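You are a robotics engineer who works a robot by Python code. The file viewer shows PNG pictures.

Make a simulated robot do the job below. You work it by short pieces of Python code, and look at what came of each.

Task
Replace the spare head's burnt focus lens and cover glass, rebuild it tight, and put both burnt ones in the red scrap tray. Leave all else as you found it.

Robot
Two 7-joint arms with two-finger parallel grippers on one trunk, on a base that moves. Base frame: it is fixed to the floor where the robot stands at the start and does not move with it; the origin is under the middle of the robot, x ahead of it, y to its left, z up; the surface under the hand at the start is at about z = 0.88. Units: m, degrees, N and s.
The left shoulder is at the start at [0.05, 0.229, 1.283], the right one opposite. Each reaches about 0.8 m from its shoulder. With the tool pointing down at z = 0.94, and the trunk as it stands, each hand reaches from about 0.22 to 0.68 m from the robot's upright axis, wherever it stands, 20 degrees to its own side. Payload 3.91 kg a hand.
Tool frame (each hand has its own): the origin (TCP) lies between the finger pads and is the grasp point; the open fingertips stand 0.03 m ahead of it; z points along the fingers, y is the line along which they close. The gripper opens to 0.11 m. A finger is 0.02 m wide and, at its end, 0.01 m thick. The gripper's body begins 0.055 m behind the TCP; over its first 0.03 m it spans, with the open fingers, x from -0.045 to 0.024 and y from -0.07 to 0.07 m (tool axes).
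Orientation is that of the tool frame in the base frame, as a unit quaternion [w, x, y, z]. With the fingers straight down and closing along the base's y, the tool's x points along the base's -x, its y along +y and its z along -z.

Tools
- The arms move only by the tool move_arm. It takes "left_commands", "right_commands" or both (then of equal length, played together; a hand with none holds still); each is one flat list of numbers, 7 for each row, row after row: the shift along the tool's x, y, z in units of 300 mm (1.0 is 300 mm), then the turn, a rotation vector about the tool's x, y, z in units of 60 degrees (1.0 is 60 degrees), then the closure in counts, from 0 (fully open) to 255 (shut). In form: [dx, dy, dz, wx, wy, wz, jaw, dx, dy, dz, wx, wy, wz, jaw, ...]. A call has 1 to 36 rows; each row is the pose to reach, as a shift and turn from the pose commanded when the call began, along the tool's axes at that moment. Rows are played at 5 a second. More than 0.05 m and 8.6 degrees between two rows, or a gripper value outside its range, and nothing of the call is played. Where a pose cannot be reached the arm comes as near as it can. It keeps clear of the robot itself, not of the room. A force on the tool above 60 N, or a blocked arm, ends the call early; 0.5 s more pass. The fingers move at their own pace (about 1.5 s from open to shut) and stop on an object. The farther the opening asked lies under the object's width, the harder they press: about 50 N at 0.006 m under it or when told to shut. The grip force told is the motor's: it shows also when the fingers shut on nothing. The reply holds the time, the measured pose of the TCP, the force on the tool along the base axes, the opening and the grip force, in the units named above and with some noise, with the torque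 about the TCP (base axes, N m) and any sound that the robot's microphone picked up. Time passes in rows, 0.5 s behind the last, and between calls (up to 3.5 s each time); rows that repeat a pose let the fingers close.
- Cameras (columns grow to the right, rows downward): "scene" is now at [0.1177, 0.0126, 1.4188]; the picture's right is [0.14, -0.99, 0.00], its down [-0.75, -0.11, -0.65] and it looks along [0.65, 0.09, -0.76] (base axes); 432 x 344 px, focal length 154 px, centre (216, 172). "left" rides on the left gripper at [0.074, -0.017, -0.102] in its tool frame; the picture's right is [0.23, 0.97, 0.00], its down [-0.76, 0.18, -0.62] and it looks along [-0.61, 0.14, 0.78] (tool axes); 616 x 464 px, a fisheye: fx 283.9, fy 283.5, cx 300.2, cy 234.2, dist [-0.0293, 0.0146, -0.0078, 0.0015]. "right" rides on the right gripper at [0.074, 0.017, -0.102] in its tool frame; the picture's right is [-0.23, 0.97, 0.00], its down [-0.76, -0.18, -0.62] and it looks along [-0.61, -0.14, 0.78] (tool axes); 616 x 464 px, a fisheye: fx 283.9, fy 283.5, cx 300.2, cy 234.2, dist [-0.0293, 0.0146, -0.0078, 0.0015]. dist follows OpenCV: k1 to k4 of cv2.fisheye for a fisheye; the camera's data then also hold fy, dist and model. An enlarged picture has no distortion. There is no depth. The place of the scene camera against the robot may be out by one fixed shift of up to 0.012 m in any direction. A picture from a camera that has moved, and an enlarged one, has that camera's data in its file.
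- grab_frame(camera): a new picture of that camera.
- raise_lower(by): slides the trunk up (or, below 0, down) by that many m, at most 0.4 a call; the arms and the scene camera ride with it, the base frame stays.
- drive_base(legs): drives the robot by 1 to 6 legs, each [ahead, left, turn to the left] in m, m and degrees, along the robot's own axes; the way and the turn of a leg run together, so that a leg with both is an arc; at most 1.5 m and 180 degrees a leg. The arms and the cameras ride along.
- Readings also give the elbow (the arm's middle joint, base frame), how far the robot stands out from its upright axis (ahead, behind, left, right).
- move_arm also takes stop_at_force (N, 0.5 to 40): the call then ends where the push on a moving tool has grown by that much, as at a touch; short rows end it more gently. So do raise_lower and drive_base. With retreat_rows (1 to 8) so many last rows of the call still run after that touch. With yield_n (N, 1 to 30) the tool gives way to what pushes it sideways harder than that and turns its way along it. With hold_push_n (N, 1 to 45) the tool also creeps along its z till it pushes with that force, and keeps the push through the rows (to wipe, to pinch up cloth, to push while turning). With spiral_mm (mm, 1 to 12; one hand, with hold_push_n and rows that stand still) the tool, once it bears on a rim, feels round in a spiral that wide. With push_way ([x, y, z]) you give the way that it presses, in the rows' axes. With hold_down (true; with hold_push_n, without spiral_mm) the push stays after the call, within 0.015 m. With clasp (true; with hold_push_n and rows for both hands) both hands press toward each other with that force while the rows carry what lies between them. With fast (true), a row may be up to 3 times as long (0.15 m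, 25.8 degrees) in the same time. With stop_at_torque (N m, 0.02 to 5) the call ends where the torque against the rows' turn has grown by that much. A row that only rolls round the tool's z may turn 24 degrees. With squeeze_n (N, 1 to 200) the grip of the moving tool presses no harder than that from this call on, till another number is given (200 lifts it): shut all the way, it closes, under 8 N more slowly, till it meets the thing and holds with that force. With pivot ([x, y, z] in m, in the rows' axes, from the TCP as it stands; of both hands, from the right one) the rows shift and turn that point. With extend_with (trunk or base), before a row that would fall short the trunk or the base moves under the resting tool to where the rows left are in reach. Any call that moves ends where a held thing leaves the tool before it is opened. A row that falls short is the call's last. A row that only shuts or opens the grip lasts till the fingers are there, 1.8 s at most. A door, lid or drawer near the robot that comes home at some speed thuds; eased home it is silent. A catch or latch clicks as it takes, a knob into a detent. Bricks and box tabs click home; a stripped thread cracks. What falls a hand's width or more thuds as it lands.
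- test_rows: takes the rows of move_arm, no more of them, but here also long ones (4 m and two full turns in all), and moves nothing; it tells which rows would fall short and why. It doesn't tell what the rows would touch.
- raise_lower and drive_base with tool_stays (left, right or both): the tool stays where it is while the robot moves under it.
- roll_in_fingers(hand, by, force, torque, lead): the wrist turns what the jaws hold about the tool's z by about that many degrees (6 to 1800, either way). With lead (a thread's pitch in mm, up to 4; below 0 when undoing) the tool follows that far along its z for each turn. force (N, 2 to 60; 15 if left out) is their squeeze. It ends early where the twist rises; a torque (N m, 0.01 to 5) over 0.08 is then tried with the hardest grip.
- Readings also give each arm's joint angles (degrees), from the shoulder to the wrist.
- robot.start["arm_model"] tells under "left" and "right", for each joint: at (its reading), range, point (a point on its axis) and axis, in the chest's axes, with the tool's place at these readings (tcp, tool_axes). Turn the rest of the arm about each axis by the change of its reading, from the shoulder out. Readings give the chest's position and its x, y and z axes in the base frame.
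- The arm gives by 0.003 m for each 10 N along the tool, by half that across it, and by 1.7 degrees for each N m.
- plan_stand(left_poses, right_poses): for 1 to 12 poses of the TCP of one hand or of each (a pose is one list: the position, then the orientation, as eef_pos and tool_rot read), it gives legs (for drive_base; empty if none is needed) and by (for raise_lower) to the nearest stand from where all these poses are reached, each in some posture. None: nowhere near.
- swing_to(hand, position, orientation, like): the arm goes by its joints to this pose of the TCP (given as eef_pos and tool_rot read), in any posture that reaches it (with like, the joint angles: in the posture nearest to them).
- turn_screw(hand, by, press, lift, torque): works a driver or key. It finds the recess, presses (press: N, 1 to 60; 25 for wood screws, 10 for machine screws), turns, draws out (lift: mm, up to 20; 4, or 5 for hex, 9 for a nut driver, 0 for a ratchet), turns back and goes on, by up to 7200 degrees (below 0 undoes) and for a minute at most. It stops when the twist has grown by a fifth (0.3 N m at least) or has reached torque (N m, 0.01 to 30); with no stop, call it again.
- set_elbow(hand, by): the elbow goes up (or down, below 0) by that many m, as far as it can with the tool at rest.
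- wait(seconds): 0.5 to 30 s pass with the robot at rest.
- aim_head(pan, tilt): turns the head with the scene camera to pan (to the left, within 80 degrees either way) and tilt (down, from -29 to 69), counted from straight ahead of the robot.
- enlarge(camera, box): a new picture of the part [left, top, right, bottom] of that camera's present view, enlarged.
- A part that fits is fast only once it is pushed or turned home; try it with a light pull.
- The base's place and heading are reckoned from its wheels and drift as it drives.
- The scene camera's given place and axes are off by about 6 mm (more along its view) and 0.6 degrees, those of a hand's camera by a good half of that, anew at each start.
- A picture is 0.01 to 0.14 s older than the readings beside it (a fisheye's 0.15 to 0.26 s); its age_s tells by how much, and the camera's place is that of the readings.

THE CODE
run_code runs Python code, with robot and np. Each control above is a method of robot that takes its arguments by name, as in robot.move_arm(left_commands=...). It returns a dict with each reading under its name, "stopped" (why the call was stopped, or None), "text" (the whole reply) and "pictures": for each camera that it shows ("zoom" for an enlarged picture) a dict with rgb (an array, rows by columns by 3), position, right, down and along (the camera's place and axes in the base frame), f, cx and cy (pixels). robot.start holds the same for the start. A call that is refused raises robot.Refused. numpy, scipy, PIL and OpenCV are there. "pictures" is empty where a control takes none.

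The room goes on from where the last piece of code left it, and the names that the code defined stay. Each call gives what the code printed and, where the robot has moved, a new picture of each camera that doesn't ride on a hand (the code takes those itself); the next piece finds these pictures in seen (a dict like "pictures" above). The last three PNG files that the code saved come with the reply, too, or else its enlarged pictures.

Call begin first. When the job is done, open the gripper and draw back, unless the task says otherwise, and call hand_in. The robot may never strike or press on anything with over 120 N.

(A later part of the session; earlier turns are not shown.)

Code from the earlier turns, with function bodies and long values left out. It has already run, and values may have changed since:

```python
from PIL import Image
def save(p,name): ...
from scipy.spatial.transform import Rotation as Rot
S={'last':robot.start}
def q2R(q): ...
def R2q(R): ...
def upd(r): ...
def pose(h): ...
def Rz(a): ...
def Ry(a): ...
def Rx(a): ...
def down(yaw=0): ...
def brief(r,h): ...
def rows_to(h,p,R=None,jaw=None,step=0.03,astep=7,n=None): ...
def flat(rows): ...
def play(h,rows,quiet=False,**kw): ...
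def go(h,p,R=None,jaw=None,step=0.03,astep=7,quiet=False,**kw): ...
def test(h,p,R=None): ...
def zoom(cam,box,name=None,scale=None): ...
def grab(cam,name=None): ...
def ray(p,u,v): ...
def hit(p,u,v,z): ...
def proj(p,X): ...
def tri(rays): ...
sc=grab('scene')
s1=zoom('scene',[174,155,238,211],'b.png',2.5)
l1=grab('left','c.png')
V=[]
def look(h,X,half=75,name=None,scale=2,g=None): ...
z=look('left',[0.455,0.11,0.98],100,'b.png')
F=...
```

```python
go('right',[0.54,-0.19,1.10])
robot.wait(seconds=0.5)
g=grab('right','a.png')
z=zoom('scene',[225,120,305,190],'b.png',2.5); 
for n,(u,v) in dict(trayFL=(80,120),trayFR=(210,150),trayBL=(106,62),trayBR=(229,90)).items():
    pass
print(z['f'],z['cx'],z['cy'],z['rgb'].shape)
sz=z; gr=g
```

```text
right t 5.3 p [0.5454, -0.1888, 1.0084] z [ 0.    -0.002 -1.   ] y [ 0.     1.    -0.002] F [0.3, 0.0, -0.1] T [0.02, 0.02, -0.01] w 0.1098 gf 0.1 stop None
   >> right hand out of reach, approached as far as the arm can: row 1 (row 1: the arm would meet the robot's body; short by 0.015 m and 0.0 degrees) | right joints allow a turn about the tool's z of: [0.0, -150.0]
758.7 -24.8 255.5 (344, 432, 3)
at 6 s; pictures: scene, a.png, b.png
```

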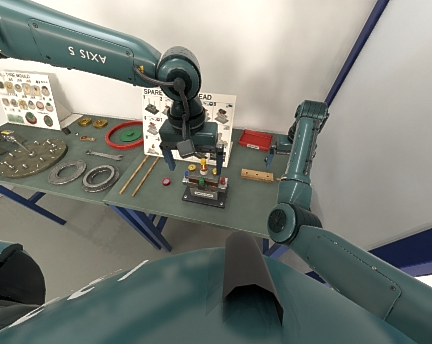

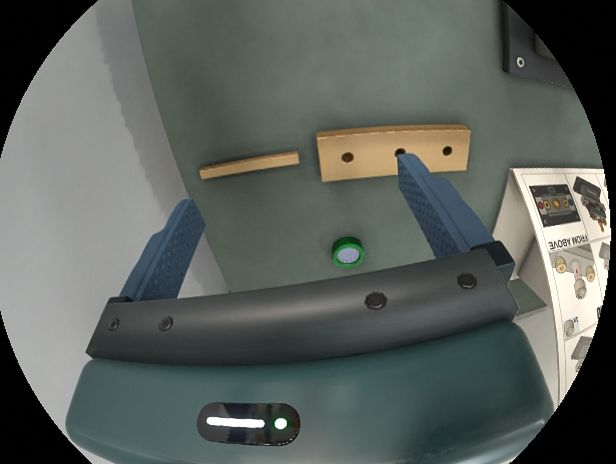

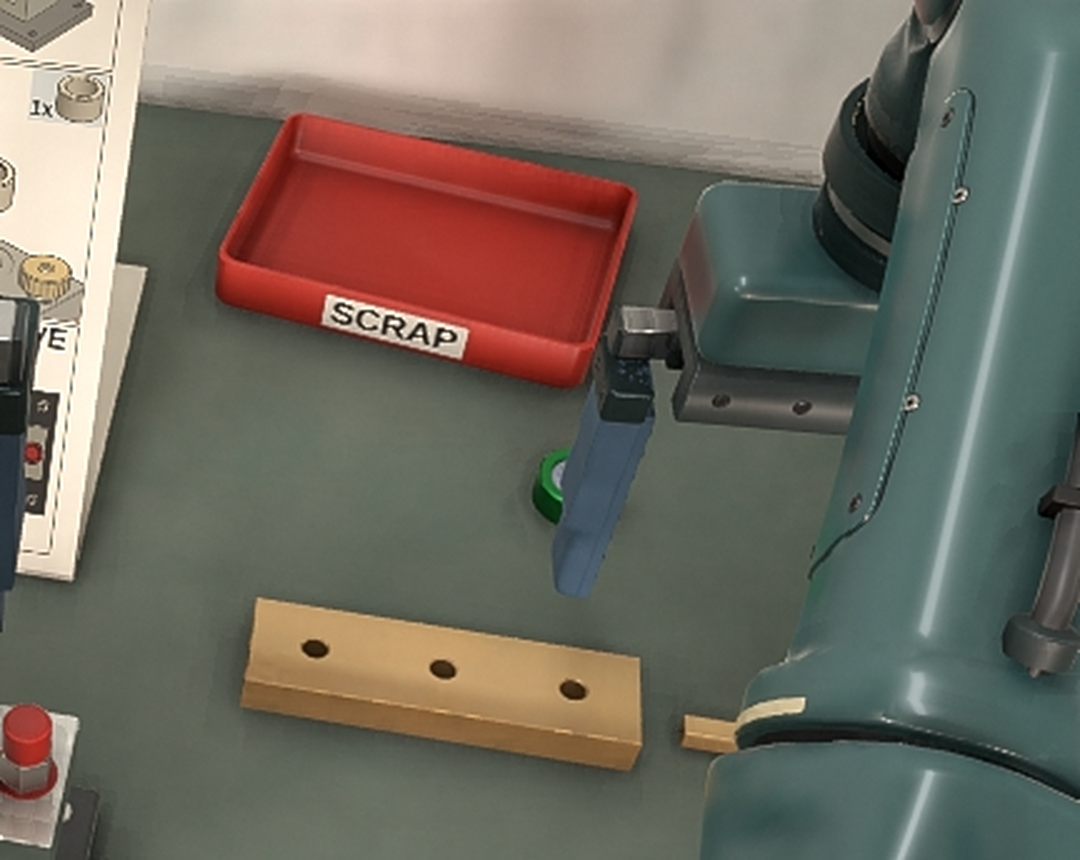

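```python
from scipy.optimize import least_squares
AM=robot.start['arm_model']
def fk(h,q,chest=None,full=False):
    m=AM[h]; R=np.eye(3); t=np.zeros(3); pts=[]
    for i in range(7):
        a=np.array(m['axis'][i]); a=a/np.linalg.norm(a); p=np.array(m['point'][i])
        pts.append(R@p+t)
        Ri=Rot.from_rotvec(a*np.radians(q[i]-m['at'][i])).as_matrix()
        t=R@(p-Ri@p)+t; R=R@Ri
    c=np.array(S['last']['chest position']) if chest is None else np.array(chest)
    P=R@np.array(m['tcp'])+t+c; RR=R@np.array(m['tool_axes']).T
    return (P,RR,np.array(pts)+c) if full else (P,RR)
for h in ['left','right']:
    print(fk(h,S['last'][h+'_joint angles'])[0],pose(h)[0],S['last'][h+'_joint angles'])
def ik(h,p,R,q0,chest=None,w=0.002):
    rg=np.array(AM[h]['range']); q0=np.clip(np.array(q0,float),rg[:,0]+1,rg[:,1]-1)
    def f(q):
        P,RR=fk(h,q,chest)
        return np.r_[(P-p)*100,Rot.from_matrix(RR.T@R).as_rotvec()*20,w*(q-q0)]
    s=least_squares(f,q0,bounds=(rg[:,0],rg[:,1]))
    return s.x,np.linalg.norm(s.fun[:3])/100,np.degrees(np.linalg.norm(s.fun[3:6])/20)
for n,(u,v) in dict(trayFL=(218,300),trayFR=(580,388),woodFL=(241,707),woodFR=(632,770),posterBR=(75,580),posterBack=(147,268)).items(): print(n,hit(sz,u/2.5,v/2.5,0.88))
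for n,(u,v) in dict(trayBL=(293,115),trayBR=(637,187)).items(): print(n,hit(sz,u/2.5,v/2.5,0.905))
print('green',hit(gr,348,255,0.895))
print('stick',hit(gr,200,174,0.89),hit(gr,299,160,0.89))
print('red',hit(l1,370,151,0.895))
for u,v in [(450,123),(407,200),(474,138),(428,218)]: print('rail',hit(l1,u,v,0.89))
for u,v in [(200,233),(280,246),(100,190)]: print('edge',hit(sc,u,v,0.88))
print(hit(sc,105,202,0.88),hit(sc,272,236,0.88))
print(S['last']['text'])
```

```text
[0.3791 0.0996 1.1401] [0.3796 0.0994 1.1403] [120.1, 31.2, -114.6, 116.0, -69.7, 72.6, -103.8]
[ 0.5442 -0.1883  1.0087] [ 0.5454 -0.1888  1.0084] [44.6, -19.0, 18.0, 76.9, -28.8, -115.2, -13.5]
trayFL [ 0.7898 -0.017   0.88  ]
trayFR [ 0.7531 -0.1712  0.88  ]
woodFL [ 0.5596 -0.0358  0.88  ]
woodFR [ 0.5504 -0.1738  0.88  ]
posterBR [0.6135 0.0298 0.88  ]
posterBack [0.8078 0.0157 0.88  ]
trayBL [ 0.8991 -0.0443  0.905 ]
trayBR [ 0.8645 -0.1985  0.905 ]
green [ 0.6779 -0.1682  0.895 ]
stick [ 0.5553 -0.2833  0.89  ] [ 0.5652 -0.1943  0.89  ]
red [0.4875 0.2773 0.895 ]
rail [0.4051 0.3851 0.89  ]
rail [0.5528 0.3714 0.89  ]
rail [0.4107 0.4392 0.89  ]
rail [0.5763 0.4284 0.89  ]
edge [0.2949 0.0933 0.88  ]
edge [ 0.2907 -0.1735  0.88  ]
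edge [0.4096 0.5441 0.88  ]
[0.3601 0.4891 0.88  ] [ 0.3195 -0.1506  0.88  ]
t: 5.3
left_eef_pos: [0.3796, 0.0994, 1.1403]
left_tool_rot: [0.0, -0.001, 1.0, 0.0]
left_ft_force: [-0.3, -0.5, -0.6]
left_ft_torque: [-0.02, -0.04, 0.01]
left_gripper_width: 0.1098
left_finger_force: 0.1
left_joint angles: [120.1, 31.2, -114.6, 116.0, -69.7, 72.6, -103.8]
left_elbow: [0.2933, 0.3737, 1.4131]
right_eef_pos: [0.5454, -0.1888, 1.0084]
right_tool_rot: [0.0, 0.0, 1.0, -0.001]
right_ft_force: [0.3, 0.0, -0.1]
right_ft_torque: [0.02, 0.02, -0.01]
right_gripper_width: 0.1098
right_finger_force: 0.1
right_joint angles: [44.6, -19.0, 18.0, 76.9, -28.8, -115.2, -13.5]
right_elbow: [0.2717, -0.1352, 1.0873]
right hand out of reach, approached as far as the arm can: row 1 (row 1: the arm would meet the robot's body; short by 0.015 m and 0.0 degrees)
right joints allow a turn about the tool's z of: [0.0, -150.0]
trunk travel left (down, up): [-0.503, 0.0]
robot x, y, heading: [0.0002, 0.0019, 0.2]
stands out: [0.589, 0.295, 0.441, 0.295]
chest position: [-0.0003, 0.0009, 1.2828]
chest axes: [[1.0, 0.0, 0.0002], [0.0, 1.0, -0.0003], [-0.0002, 0.0003, 1.0]]
head pan, tilt: [8.1, 49.3]
at 6 s; pictures: none, as the robot has not moved
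```

```python
def P7(p,R): return [float(x) for x in p]+R2q(R)
r=robot.plan_stand(left_poses=[P7([0.462,0.14,1.03],down(85)),P7([0.487,0.28,0.91],down(0))],right_poses=[P7([0.678,-0.168,0.91],down(0)),P7([0.462,0.08,0.98],down(-5)),P7([0.80,-0.11,0.93],Ry(-25)@down(0))]); print(r['text'])
zoom('scene',[100,190,330,300],'a.png',2.5)
look('left',[0.30,0.0,0.4],200,'b.png')
```

```text
legs: [[0.15, 0.075, 0.0], [0.0, 0.0, 15.0]]
by: -0.1
at 6 s; pictures: scene, a.png, b.png
```

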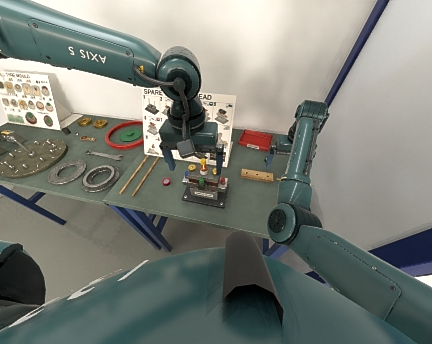

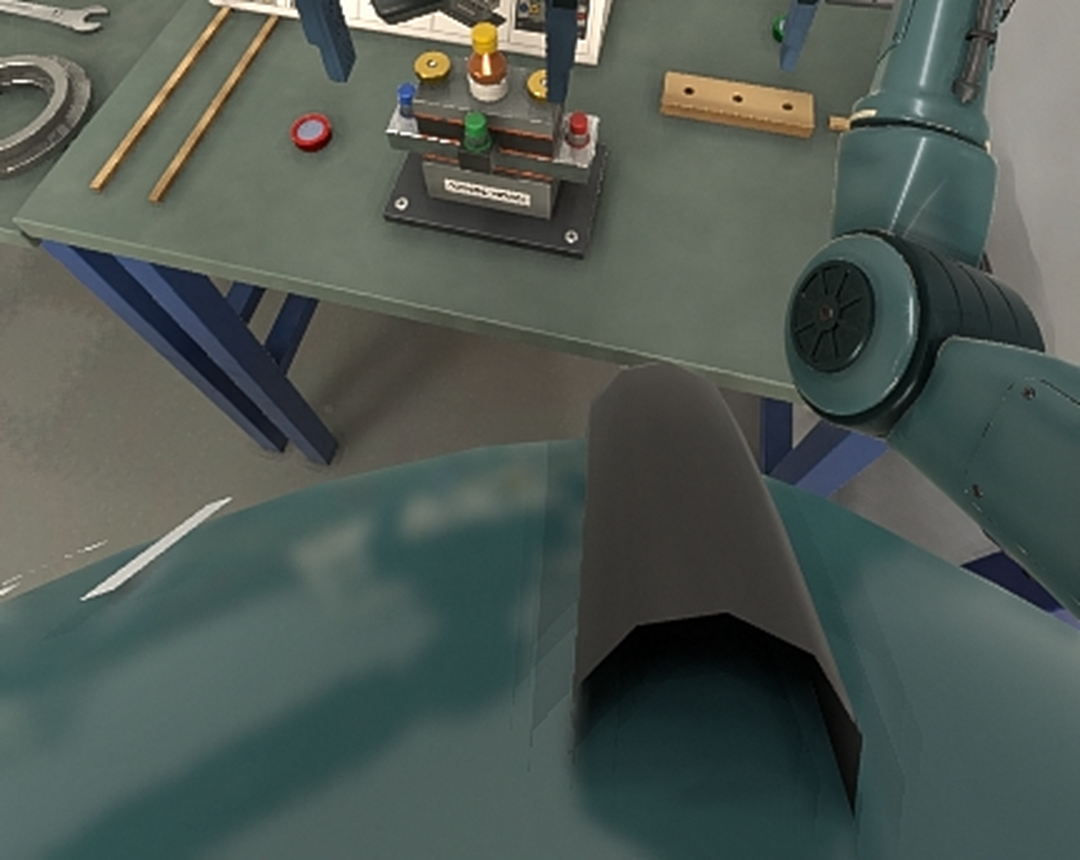

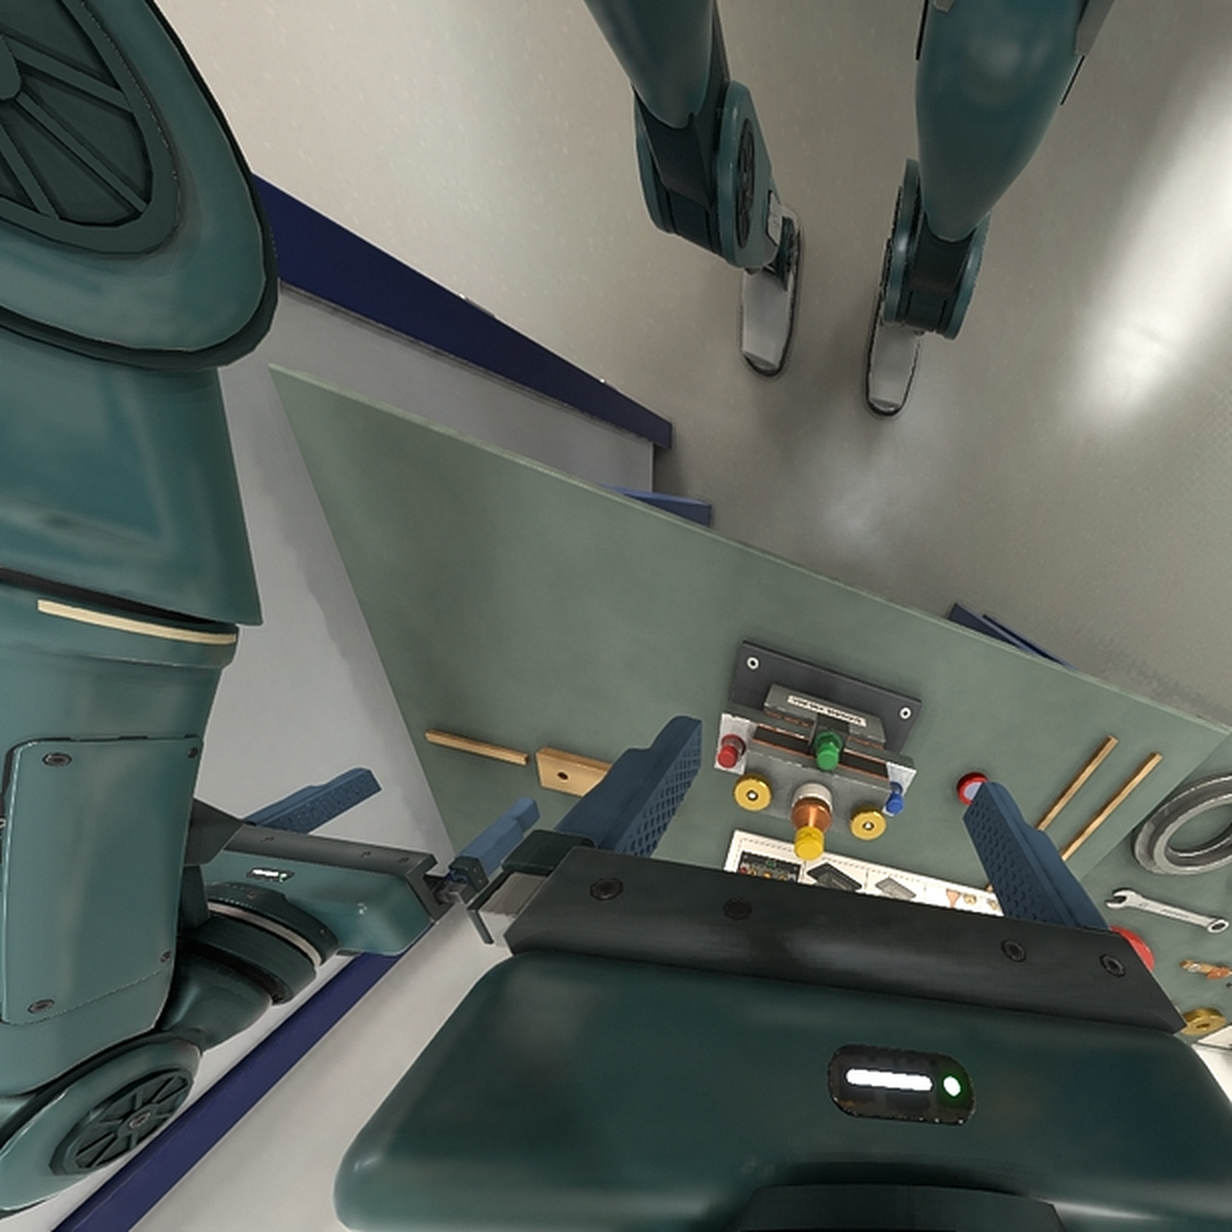

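```python
z=look('left',[0.30,0.0,0.4],200)
for u,v in [(255,175),(460,297),(672,422),(711,503),(955,604)]: print('floor',hit(z,u/2,v/2,0.0))
for u,v in [(270,366),(620,492),(950,622),(1230,728),(448,845)]: print('table',hit(z,u/2,v/2,0.88))
for u,v in [(765,376),(885,414)]: print('toe',hit(z,u/2,v/2,0.02))
upd(robot.aim_head(pan=-55,tilt=35)); g=grab('scene'); Image.fromarray(g['rgb']).resize((1296,1032),Image.LANCZOS).save('a.png'); gw=g
```

```text
floor [ 0.075  -1.0086  0.    ]
floor [ 0.1364 -0.707   0.    ]
floor [ 0.2156 -0.309   0.    ]
floor [ 0.335  -0.2194  0.    ]
floor [0.3965 0.4487 0.    ]
table [ 0.311  -0.2707  0.88  ]
table [ 0.3225 -0.0694  0.88  ]
table [0.3448 0.1891 0.88  ]
table [0.3676 0.4939 0.88  ]
table [ 0.7117 -0.3065  0.88  ]
toe [ 0.1041 -0.1136  0.02  ]
toe [0.0984 0.1455 0.02  ]
at 8 s; pictures: scene, a.png
```

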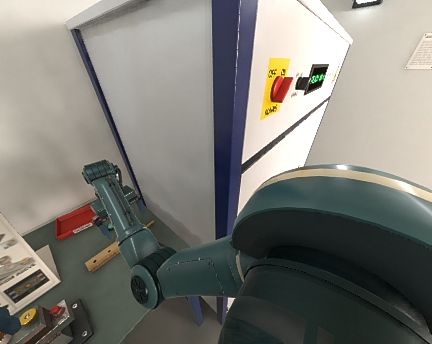

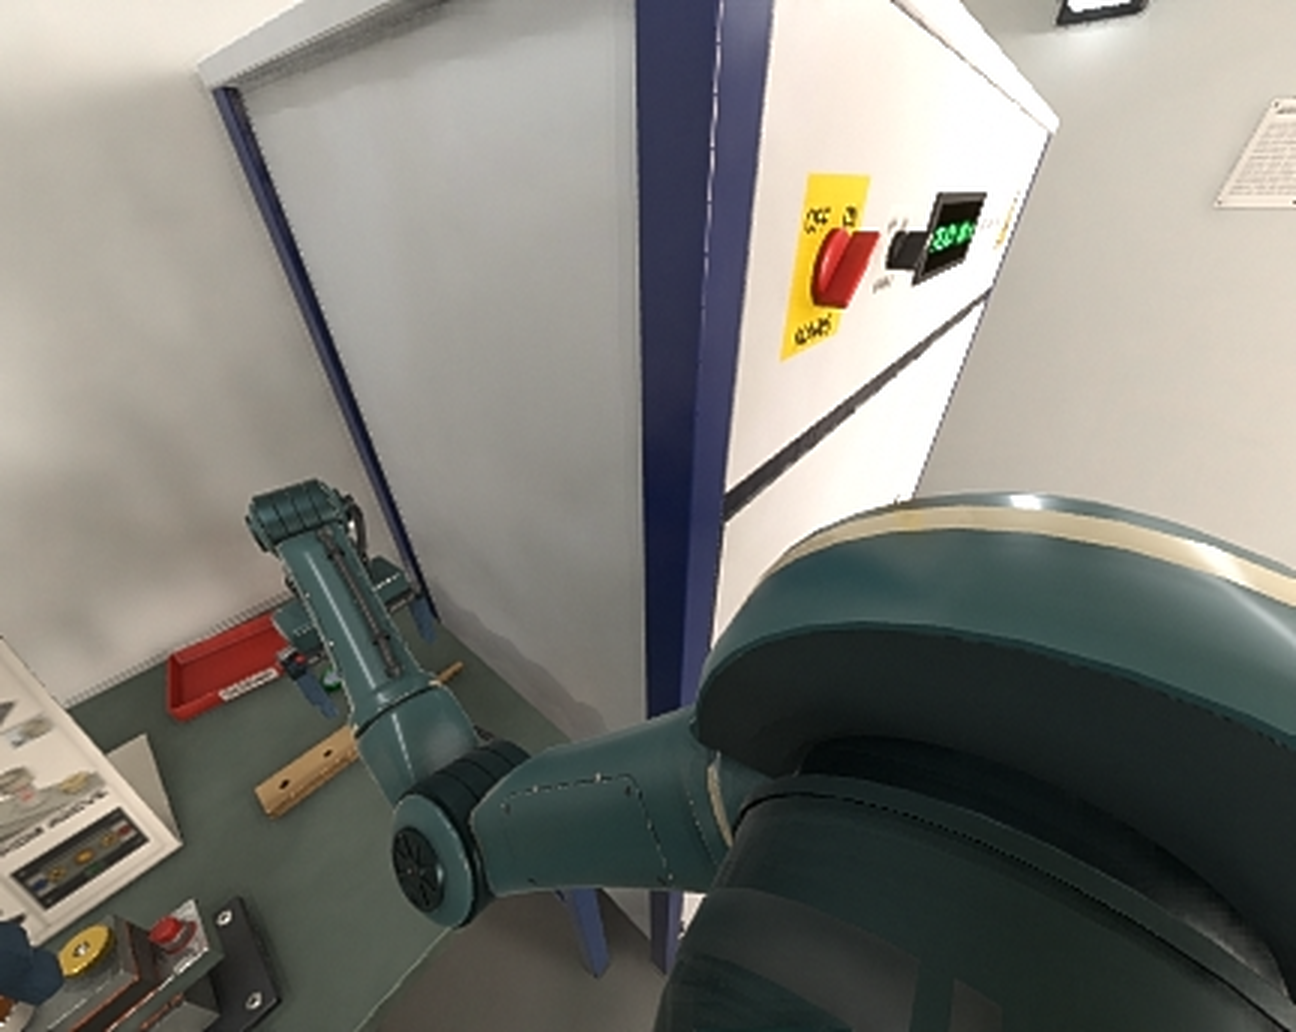

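```python
upd(robot.aim_head(pan=0,tilt=55))
for u,v in [(668,972),(650,935),(598,972)]: print(hit(gw,u/3,v/3,0))
def swivels(h,p,R,base,n=40,seed=0):
    bx,by,bh,bz=base
    Rb=Rz(bh); c=np.array([bx,by,bz])
    pl=Rb.T@(np.array(p)-c); Rl=Rb.T@R
    rng=np.random.default_rng(seed); rg=np.array(AM[h]['range']); out=[]
    for i in range(n):
        q0=rng.uniform(rg[:,0],rg[:,1]); q,e,a=ik(h,pl,Rl,q0,chest=[0,0,0],w=0.0005)
        if e<1e-3 and a<0.3:
            el=Rb@fk(h,q,[0,0,0],True)[2][3]+c
            out.append((np.round(el,2),np.round(q)))
    out.sort(key=lambda t:t[0][2]); return out
import time
t=time.time()
for nm,p,R in [('green',[0.678,-0.168,0.915],down(0)),('tray',[0.80,-0.11,0.93],Ry(-30)@down(0)),('head',[0.462,0.10,1.0],down(-5))]:
    print(nm)
    for el,q in swivels('right',p,R,(0.15,0.17,0,1.283),14): print('  ',el,q)
print(time.time()-t)
```

```text
[ 0.204  -0.3279  0.    ]
[ 0.2736 -0.3567  0.    ]
[ 0.3335 -0.2372  0.    ]
green
   [ 0.38 -0.14  1.05] [  34.   16.   -2.   70.   15. -105.   -4.]
   [ 0.38 -0.22  1.09] [  40.   34.  -32.   70. -135.   95. -167.]
   [ 0.39 -0.25  1.14] [ 50.  42. -54.  70.  61. -86.  20.]
   [ 0.4  -0.27  1.17] [  59.   45.  -72.   70. -109.   79. -157.]
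   [ 0.43 -0.27  1.23] [  79.   46. -107.   70.  -89.   64. -154.]
   [0.5  0.02 1.25] [ 85. -19. 117.  70. -96. -61. -51.]
   [ 0.51 -0.03  1.31] [  99.   -7.  147.   70. -127.  -44.  -43.]
tray
   [ 0.41 -0.07  1.05] [ 39.   2.   7.  63.   1. -72.  -8.]
   [ 0.41 -0.17  1.08] [  43.   23.  -30.   63. -151.   66. -165.]
   [ 0.42 -0.21  1.12] [ 52.  32. -54.  63.  43. -59.  26.]
   [ 0.43 -0.22  1.15] [  59.   35.  -70.   63. -129.   54. -148.]
   [ 0.46 -0.22  1.23] [  79.   35. -109.   63. -109.   39. -137.]
   [ 0.47 -0.21  1.26] [  87.   31. -126.   63.  -99.   31. -134.]
   [0.5  0.02 1.27] [ 91. -17. 135.  63. -81. -32. -63.]
   [ 0.49 -0.18  1.29] [  95.   24. -147.   63.   98.  -21.   47.]
   [ 0.51 -0.    1.29] [ 95. -12. 147.  63. -90. -25. -64.]
head
   [ 0.4  -0.17  1.07] [  42.   24.  -62.  124.   54. -115.   86.]
   [ 0.4  -0.17  1.07] [  42.   24.  -62.  124.   54. -115.   86.]
   [ 0.44 -0.2   1.14] [  58.   30.  -77.  124.   64. -102.   94.]
   [ 0.44 -0.2   1.14] [  58.   30.  -78.  124.   65. -101.   94.]
   [ 0.45 -0.2   1.17] [  66.   31.  -86.  124. -111.   95.  -83.]
   [ 0.49 -0.15  1.35] [ 105.   21. -125.  124.  -94.   58.  -75.]
   [ 0.45 -0.03  1.46] [ 128.   -3. -147.  124.  107.  -25.  100.]
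6.889880418777466
at 9 s; pictures: scene
```

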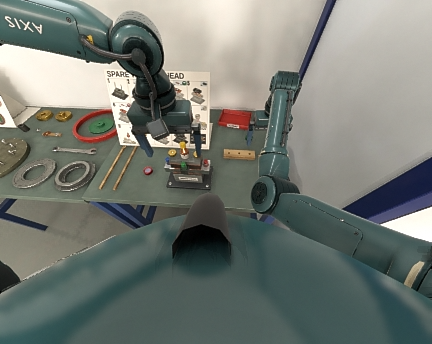

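```python
def st(r=None):
    r=S['last'] if r is None else r
    print('base',r['robot x, y, heading'],'chest',r['chest position'],'out',r['stands out'],'stop',r['stopped'])
    for h in ['left','right']: print(' ',h,r[h+'_eef_pos'],'elb',r[h+'_elbow'],r[h+'_joint angles'])
go('left',[0.35,0.14,1.15])
r=upd(robot.drive_base(legs=[[0,0.11,0]],tool_stays='right')); st(); print(r['text'][-300:])
```

```text
left t 10.1 p [0.3492, 0.1395, 1.1508] z [ 0.002  0.    -1.   ] y [-0.002  1.    -0.   ] F [-1.1, -0.2, -0.1] T [0.04, -0.01, 0.0] w 0.1098 gf 0.1 stop None
   >> left joints allow a turn about the tool's z of: [70.0, -290.0]
base [-0.0024, 0.1069, -0.1] chest [-0.0004, 0.1094, 1.2835] out [0.59, 0.295, 0.486, 0.369] stop None
  left [0.3489, 0.2481, 1.1516] elb [0.2606, 0.5272, 1.4132] [124.4, 40.6, -115.8, 125.0, -69.7, 74.4, -104.2]
  right [0.543, -0.1913, 1.0088] elb [0.2852, -0.0816, 1.0874] [47.1, -8.8, 26.0, 75.8, -27.3, -115.3, -25.0]
2852, -0.0816, 1.0874]
trunk travel left (down, up): [-0.503, 0.0]
robot x, y, heading: [-0.0024, 0.1069, -0.1]
stands out: [0.59, 0.295, 0.486, 0.369]
chest position: [-0.0004, 0.1094, 1.2835]
chest axes: [[1.0, -0.0013, 0.0], [0.0013, 1.0, -0.0003], [0.0, 0.0003, 1.0]]
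head pan, tilt: [-0.1, 54.9]
at 13 s; pictures: scene
```

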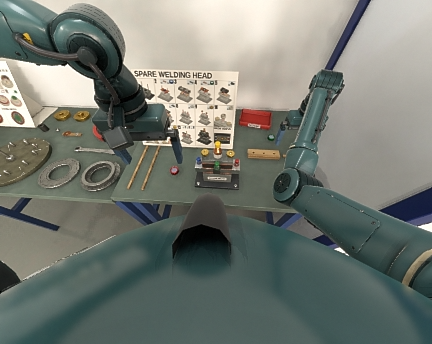

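```python
r=upd(robot.drive_base(legs=[[0.04,0.11,0]],tool_stays='right')); st()
if not r['stopped']:
    r=upd(robot.drive_base(legs=[[0.09,0.0,0]],tool_stays='right')); st(); print(r['text'][-200:])
```

```text
base [0.039, 0.2185, 0.1] chest [0.0389, 0.2184, 1.2822] out [0.552, 0.295, 0.486, 0.48] stop None
  left [0.3871, 0.3585, 1.1508] elb [0.2971, 0.6365, 1.4133] [124.4, 40.6, -115.8, 125.0, -69.7, 74.4, -104.2]
  right [0.5425, -0.1927, 1.0104] elb [0.3298, -0.0112, 1.0857] [47.8, -1.9, 38.6, 79.2, -32.0, -115.3, -42.1]
base [0.1314, 0.2178, 0.4] chest [0.1269, 0.2173, 1.2828] out [0.459, 0.295, 0.486, 0.48] stop None
  left [0.478, 0.3586, 1.1508] elb [0.3882, 0.635, 1.4131] [124.5, 40.6, -115.7, 124.9, -69.5, 74.5, -104.3]
  right [0.5429, -0.1903, 1.0099] elb [0.408, 0.0498, 1.0821] [46.8, -14.4, 53.5, 102.3, -49.5, -115.4, -64.3]
 0.4]
stands out: [0.459, 0.295, 0.486, 0.48]
chest position: [0.1269, 0.2173, 1.2828]
chest axes: [[1.0, 0.0022, 0.0003], [-0.0022, 1.0, 0.0001], [-0.0003, -0.0001, 1.0]]
head pan, tilt: [-0.1, 54.9]
at 19 s; pictures: scene
```

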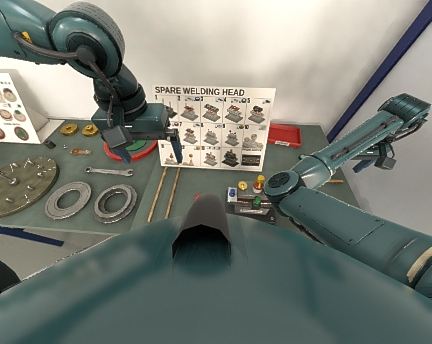

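```python
r=upd(robot.drive_base(legs=[[-0.16,0.0,0]])); st()
c=S['last']['chest position']
for el,q in swivels('right',[0.30,-0.04,1.10],down(0),(c[0],c[1],0,c[2]),20): print('  ',el,q)
zoom('scene',[230,130,310,200],'a.png',2)
```

```text
base [-0.03, 0.2168, 0.5] chest [-0.0295, 0.217, 1.2828] out [0.459, 0.295, 0.486, 0.48] stop None
  left [0.3193, 0.3617, 1.1512] elb [0.2262, 0.6361, 1.4163] [124.5, 40.6, -115.7, 124.9, -69.5, 74.5, -104.3]
  right [0.3875, -0.1876, 1.0095] elb [0.2506, 0.0555, 1.0831] [46.8, -14.4, 53.5, 102.2, -49.5, -115.4, -64.2]
   [ 0.15 -0.27  1.17] [  42.   58.  -34.  133.  -99.  115. -119.]
   [ 0.15 -0.27  1.17] [  42.   58.  -34.  133.   81. -115.   61.]
   [ 0.15 -0.27  1.17] [  42.   58.  -34.  133.   81. -115.   61.]
   [ 0.15 -0.27  1.17] [  42.   58.  -34.  133.   81. -115.   61.]
   [ 0.15 -0.27  1.17] [  42.   58.  -34.  133.   81. -115.   61.]
   [ 0.15 -0.29  1.24] [  66.   68.  -61.  133.  -93.  100. -118.]
   [ 0.15 -0.21  1.49] [-27. 140.  15. 133. 114. -47.  53.]
   [ 0.15 -0.18  1.51] [ -25.  147.   10.  133.  -59.   41. -133.]
at 21 s; pictures: scene, a.png
```

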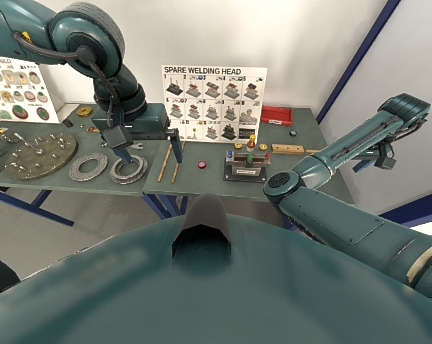

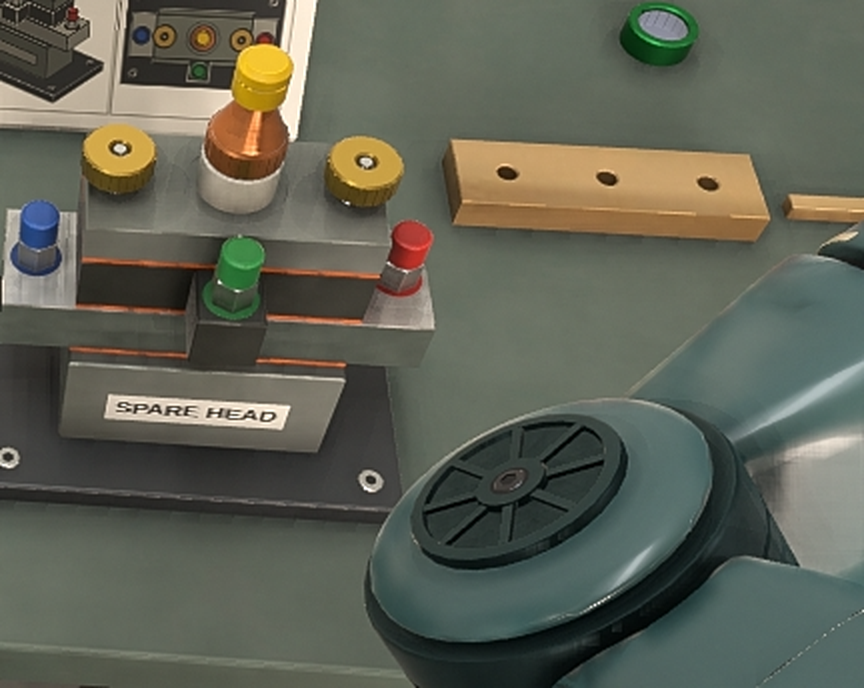

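```python
r=upd(robot.drive_base(legs=[[-0.12,0.08,0]])); st()
c=np.array(S['last']['chest position'])
tgt=np.array([c[0]+0.36,c[1]-0.20,1.13])
q,e,a=ik('right',tgt,down(0),[110,25,-120,115,90,-60,90]); print(q,e,a)
q0=np.array(S['last']['right_joint angles'])
for s in np.linspace(0,1,9):
    P,R,pts=fk('right',q0+(q-q0)*s,full=True); print(round(s,2),P,pts[3],pts[5])
qR=q
```

```text
base [-0.1476, 0.2971, 0.6] chest [-0.1502, 0.297, 1.2818] out [0.459, 0.295, 0.486, 0.48] stop None
  left [0.1971, 0.4386, 1.1514] elb [0.1026, 0.7137, 1.4148] [124.5, 40.6, -115.7, 124.9, -69.5, 74.5, -104.3]
  right [0.2661, -0.11, 1.0104] elb [0.1296, 0.1308, 1.0831] [46.8, -14.4, 53.5, 102.2, -49.5, -115.4, -64.2]
[ 122.3662   52.0068 -119.069   125.7551  104.4447  -76.9238   67.0846] 4.903759787653347e-06 0.0012766145546583957
0.0 [ 0.2635 -0.1132  1.0096] [0.1298 0.1295 1.0822] [ 0.2632 -0.113   1.1996]
0.12 [ 0.3752 -0.1162  1.2036] [0.1665 0.0904 1.124 ] [ 0.2704 -0.0709  1.3555]
0.25 [ 0.4075 -0.0398  1.3888] [0.1901 0.0525 1.1722] [0.2387 0.003  1.4648]
0.38 [0.3862 0.0846 1.4921] [0.2001 0.0153 1.2223] [0.1976 0.0864 1.5145]
0.5 [0.3544 0.199  1.4883] [ 0.197  -0.0217  1.2704] [0.1707 0.1564 1.5113]
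0.62 [0.3351 0.2527 1.4051] [ 0.1816 -0.0588  1.3133] [0.1676 0.195  1.4739]
0.75 [0.3181 0.2313 1.2939] [ 0.1553 -0.0959  1.348 ] [0.1829 0.1942 1.4221]
0.88 [0.2792 0.1632 1.1959] [ 0.1198 -0.132   1.3719] [0.202  0.1573 1.3695]
1.0 [0.2098 0.097  1.13  ] [ 0.0778 -0.1656  1.3831] [0.2099 0.0971 1.32  ]
at 22 s; pictures: scene
```

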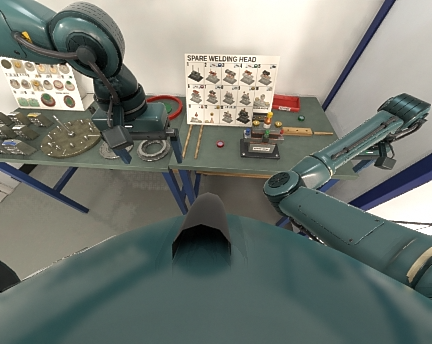

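```python
try:
    r=upd(robot.swing_to(hand='right',position=[float(x) for x in tgt],orientation=R2q(down(0)),like=[float(x) for x in qR])); st(); brief(r,'right')
except robot.Refused as e: print('refused',e)
```

```text
base [-0.148, 0.2973, 0.6] chest [-0.1503, 0.2971, 1.282] out [0.403, 0.295, 0.486, 0.534] stop None
  left [0.1969, 0.4387, 1.1512] elb [0.1026, 0.7137, 1.4148] [124.6, 40.6, -115.9, 124.9, -69.5, 74.4, -104.3]
  right [0.2093, 0.0976, 1.1313] elb [0.0785, -0.1702, 1.375] [119.4, 53.6, -115.5, 126.3, 103.1, -79.2, 68.0]
right t 28.4 p [0.2093, 0.0976, 1.1313] z [ 0.002 -0.002 -1.   ] y [ 0.     1.    -0.002] F [0.5, 0.3, 0.6] T [0.0, -0.01, -0.01] w 0.1098 gf 0.1 stop None
at 28 s; pictures: scene
```

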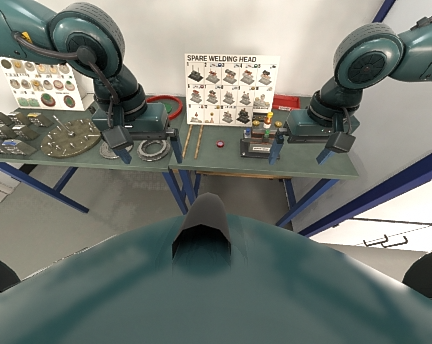

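```python
c=np.array(S['last']['chest position'])
go('right',[c[0]+0.33,c[1]-0.12,1.15]); st()
r=upd(robot.set_elbow(hand='right',by=0.06)); st(); 
upd(robot.aim_head(pan=-35,tilt=45)); g=grab('scene'); Image.fromarray(g['rgb']).resize((1296,1032),Image.LANCZOS).save('a.png'); gw2=g
```

```text
right t 29.6 p [0.1781, 0.1769, 1.1498] z [ 0.002 -0.002 -1.   ] y [ 0.     1.    -0.002] F [-0.2, 0.6, -0.4] T [0.06, -0.03, 0.02] w 0.1098 gf 0.1 stop None
   >> right joints allow a turn about the tool's z of: [110.0, -260.0]
base [-0.148, 0.2973, 0.6] chest [-0.1506, 0.2969, 1.2826] out [0.394, 0.295, 0.485, 0.476] stop None
  left [0.197, 0.4381, 1.1512] elb [0.1041, 0.7156, 1.4155] [124.5, 40.5, -115.9, 125.0, -69.6, 74.3, -104.3]
  right [0.1781, 0.1769, 1.1498] elb [0.1228, -0.1103, 1.4077] [120.3, 39.0, -109.7, 128.0, 108.7, -76.5, 83.2]
base [-0.148, 0.2974, 0.6] chest [-0.1508, 0.2978, 1.281] out [0.394, 0.295, 0.486, 0.456] stop None
  left [0.1969, 0.4387, 1.1511] elb [0.1051, 0.7171, 1.4132] [124.6, 40.6, -115.8, 124.9, -69.4, 74.5, -104.3]
  right [0.1781, 0.1772, 1.1498] elb [0.1016, -0.0876, 1.4592] [134.1, 33.4, -124.3, 128.0, 116.4, -64.8, 77.8]
at 32 s; pictures: scene, a.png
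```

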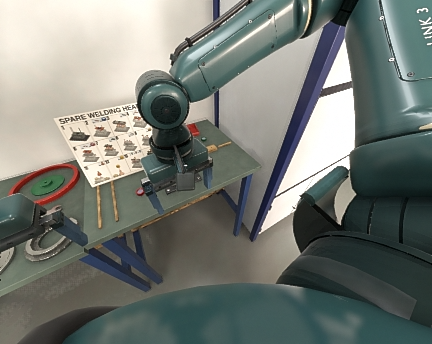

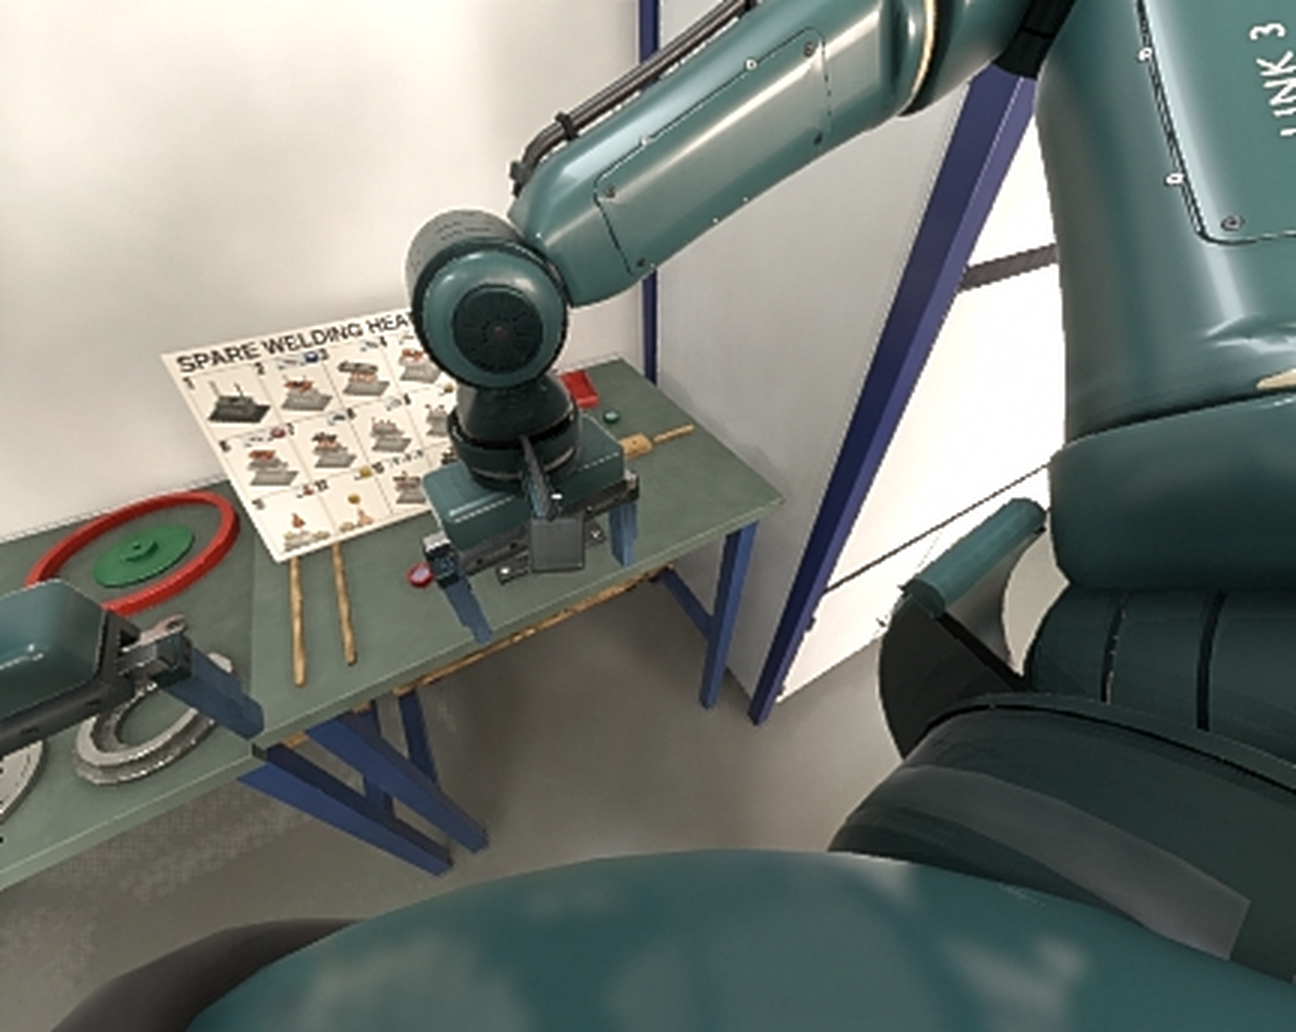

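```python
for n,(u,v) in dict(postA=(750,718),postB=(760,725),postC=(768,717),side=(727,668),legR=(708,710),legL=(470,854),legL2=(440,876)).items(): print(n,hit(gw2,u/3,v/3,0))
print('corner',hit(gw2,785/3,498/3,0.88),hit(gw2,619/3,358/3,0.88))
print('posterTL',tri([ray(gw2,161/3,353/3),ray(sc,142,88.5)]))
upd(robot.aim_head(pan=-10,tilt=55))
r=upd(robot.drive_base(legs=[[0.20,-0.045,0]])); st()
```

```text
postA [ 0.2427 -0.3269  0.    ]
postB [ 0.2105 -0.3373  0.    ]
postC [ 0.214 -0.374 -0.   ]
side [ 0.404  -0.3767  0.    ]
legR [ 0.3333 -0.2375  0.    ]
legL [0.393  0.4874 0.    ]
legL2 [0.3915 0.563  0.    ]
corner [ 0.3074 -0.2841  0.88  ] [ 0.9115 -0.3224  0.88  ]
posterTL (array([0.7932, 0.4411, 1.1437]), [3.39, 3.39])
base [0.0559, 0.2521, 0.6] chest [0.0528, 0.2532, 1.2819] out [0.394, 0.295, 0.485, 0.457] stop None
  left [0.4016, 0.3948, 1.1518] elb [0.3085, 0.6727, 1.4157] [124.6, 40.6, -115.8, 124.9, -69.4, 74.4, -104.3]
  right [0.3818, 0.1343, 1.1501] elb [0.3047, -0.1314, 1.461] [134.0, 33.5, -124.2, 128.0, 116.3, -64.9, 77.8]
at 35 s; pictures: scene
```

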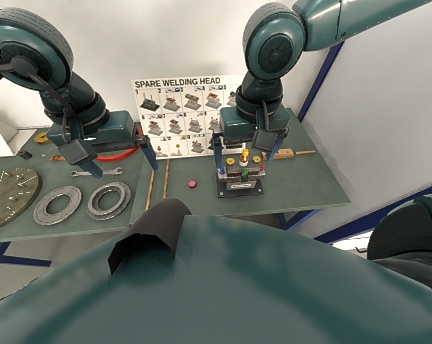

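```python
r=upd(robot.drive_base(legs=[[0.075,-0.005,0]])); st()
upd(robot.aim_head(pan=-20,tilt=52))
c=S['last']['chest position']
for nm,p,R in [('green',[0.678,-0.168,0.915],down(0)),('tray',[0.80,-0.10,0.935],Rz(-15)@Ry(-30)@down(0)),('mid',[0.56,-0.07,1.05],down(0)),('red',[0.487,0.28,0.915],down(40))]:
    print(nm)
    for el,q in swivels('right',p,R,(c[0],c[1],0,c[2]),14): print('  ',el,q)
```

```text
base [0.1266, 0.2505, 0.4] chest [0.1277, 0.249, 1.2827] out [0.395, 0.295, 0.485, 0.456] stop None
  left [0.4778, 0.3916, 1.1507] elb [0.383, 0.6678, 1.4178] [124.6, 40.6, -115.8, 124.9, -69.4, 74.4, -104.3]
  right [0.4583, 0.1297, 1.1494] elb [0.3813, -0.1376, 1.4599] [134.0, 33.5, -124.2, 128.0, 116.3, -64.9, 77.8]
green
   [ 0.39 -0.1   1.08] [  43.   22.   -0.   53. -164.   98.  167.]
   [ 0.38 -0.11  1.09] [ 43.  26.  -9.  53.  26. -96.  -9.]
   [ 0.38 -0.11  1.09] [  43.   24.   -5.   53. -159.   97.  169.]
   [ 0.38 -0.17  1.14] [ 51.  39. -44.  53.  56. -86.   3.]
   [ 0.39 -0.19  1.2 ] [  70.   46.  -90.   53.  -93.   71. -172.]
   [ 0.4  -0.19  1.21] [  71.   46.  -92.   53.  -91.   70. -172.]
   [ 0.4  -0.19  1.21] [  73.   45.  -94.   53.  -90.   69. -172.]
   [0.48 0.03 1.22] [ 80.  -5. 111.  53. -95. -67. -49.]
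   [ 0.49 -0.01  1.27] [ 91.   3. 139.  53.  55.  54. 136.]
   [ 0.48 -0.02  1.28] [  93.    6.  147.   53. -136.  -51.  -40.]
tray
   [ 0.41 -0.11  1.13] [ 54.  28. -46.  50.  37. -60.  30.]
   [ 0.42 -0.13  1.16] [  62.   33.  -68.   50. -129.   54. -143.]
   [ 0.44 -0.14  1.21] [  76.   34. -102.   50. -109.   44. -135.]
   [0.48 0.07 1.23] [ 82. -12. 118.  50. -86. -36. -33.]
   [ 0.45 -0.12  1.26] [  87.   29. -132.   50.  -87.   33. -133.]
   [ 0.46 -0.1   1.27] [  92.   24. -147.   50.  108.  -26.   45.]
   [0.49 0.03 1.28] [  92.   -4.  147.   50. -118.  -23.  -28.]
mid
   [ 0.32 -0.2   1.12] [  37.   48.  -26.  107.   61. -115.   33.]
   [ 0.32 -0.21  1.13] [  38.   49.  -27.  107. -117.  114. -146.]
   [ 0.32 -0.22  1.14] [  40.   52.  -32.  107.   66. -110.   35.]
   [ 0.32 -0.25  1.22] [  63.   63.  -65.  107. -101.   94. -140.]
   [ 0.33 -0.25  1.31] [ 105.   63. -117.  107.  -87.   75. -138.]
   [0.43 0.13 1.42] [ 122.  -23.  140.  107. -114.  -50.  -61.]
   [ 0.36 -0.19  1.43] [-47. 136.  20. 107. 115. -50.  35.]
   [0.43 0.1  1.45] [ 127.  -17.  147.  107. -123.  -44.  -57.]
red
   [0.24 0.15 1.  ] [   9.  -22.  -29.   95.  -16. -113.  -13.]
   [0.32 0.05 1.01] [  24.   -3.  -49.   95.   17. -113.   14.]
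   [ 0.42 -0.01  1.09] [ 51.  10. -79.  95.  51. -95.  40.]
   [ 0.46 -0.02  1.15] [  66.   10.  -96.   95. -115.   82. -132.]
   [ 0.46 -0.02  1.15] [ 65.  10. -95.  95.  64. -83.  48.]
   [0.49 0.02 1.26] [  87.    3. -120.   95.  -96.   60. -126.]
   [0.46 0.13 1.36] [ 109.  -18. -147.   95.  119.  -29.   46.]
at 38 s; pictures: scene
```

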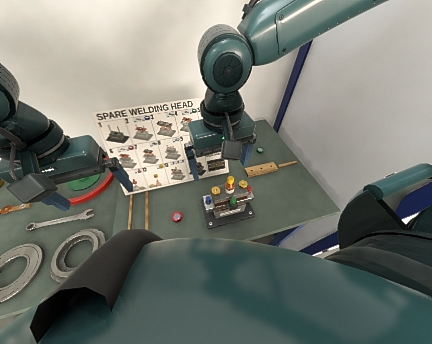

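```python
from scipy import ndimage as ndi
def settle(t=0.5): return upd(robot.wait(seconds=t))
def cam_nom(h):
    return None
HC=np.array([0.462,0.102,1.0])
def view(h,X=None,half=110,name=None,scale=2):
    X=HC if X is None else X
    r=settle(); z=look(h,X,half,name,scale); z=dict(z); z['tp'],z['tR']=pose(h); z['hand']=h; return z
def sheet(ims,name,cols=2,size=616):
    rows=(len(ims)+cols-1)//cols
    W=Image.new('RGB',(cols*size,rows*size))
    for i,im in enumerate(ims):
        im=im if isinstance(im,Image.Image) else Image.fromarray(im['rgb'] if isinstance(im,dict) else im)
        W.paste(im.resize((size,int(size*im.height/im.width)),Image.LANCZOS),((i%cols)*size,(i//cols)*size))
    W.save(name)
VR=[]
for (dx,dy,zz,yaw) in [(0,0.02,1.15,0),(-0.04,0.0,1.12,0),(-0.02,-0.02,1.12,45),(0,-0.04,1.12,85),(0.0,0.0,1.17,85),(0.0,-0.02,1.13,135)]:
    r=go('right',[HC[0]+dx,HC[1]+dy,zz],down(yaw),quiet=True); VR.append(view('right',half=130)); print(r['right_elbow'],r['stopped'],pose('right')[0])
sheet(VR,'a.png',3,500)
```

```text
[0.3785, -0.1452, 1.4576] None [0.4605 0.1218 1.1505]
[0.3745, -0.1642, 1.4385] None [0.423  0.1042 1.1182]
[0.3635, -0.1926, 1.4126] None [0.4428 0.0788 1.122 ]
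[0.3607, -0.2083, 1.3926] None [0.4619 0.0634 1.1198]
[0.3716, -0.1761, 1.422] None [0.4636 0.1025 1.1689]
[0.3724, -0.1994, 1.3876] None [0.4594 0.0811 1.132 ]
at 49 s; pictures: scene, a.png
```

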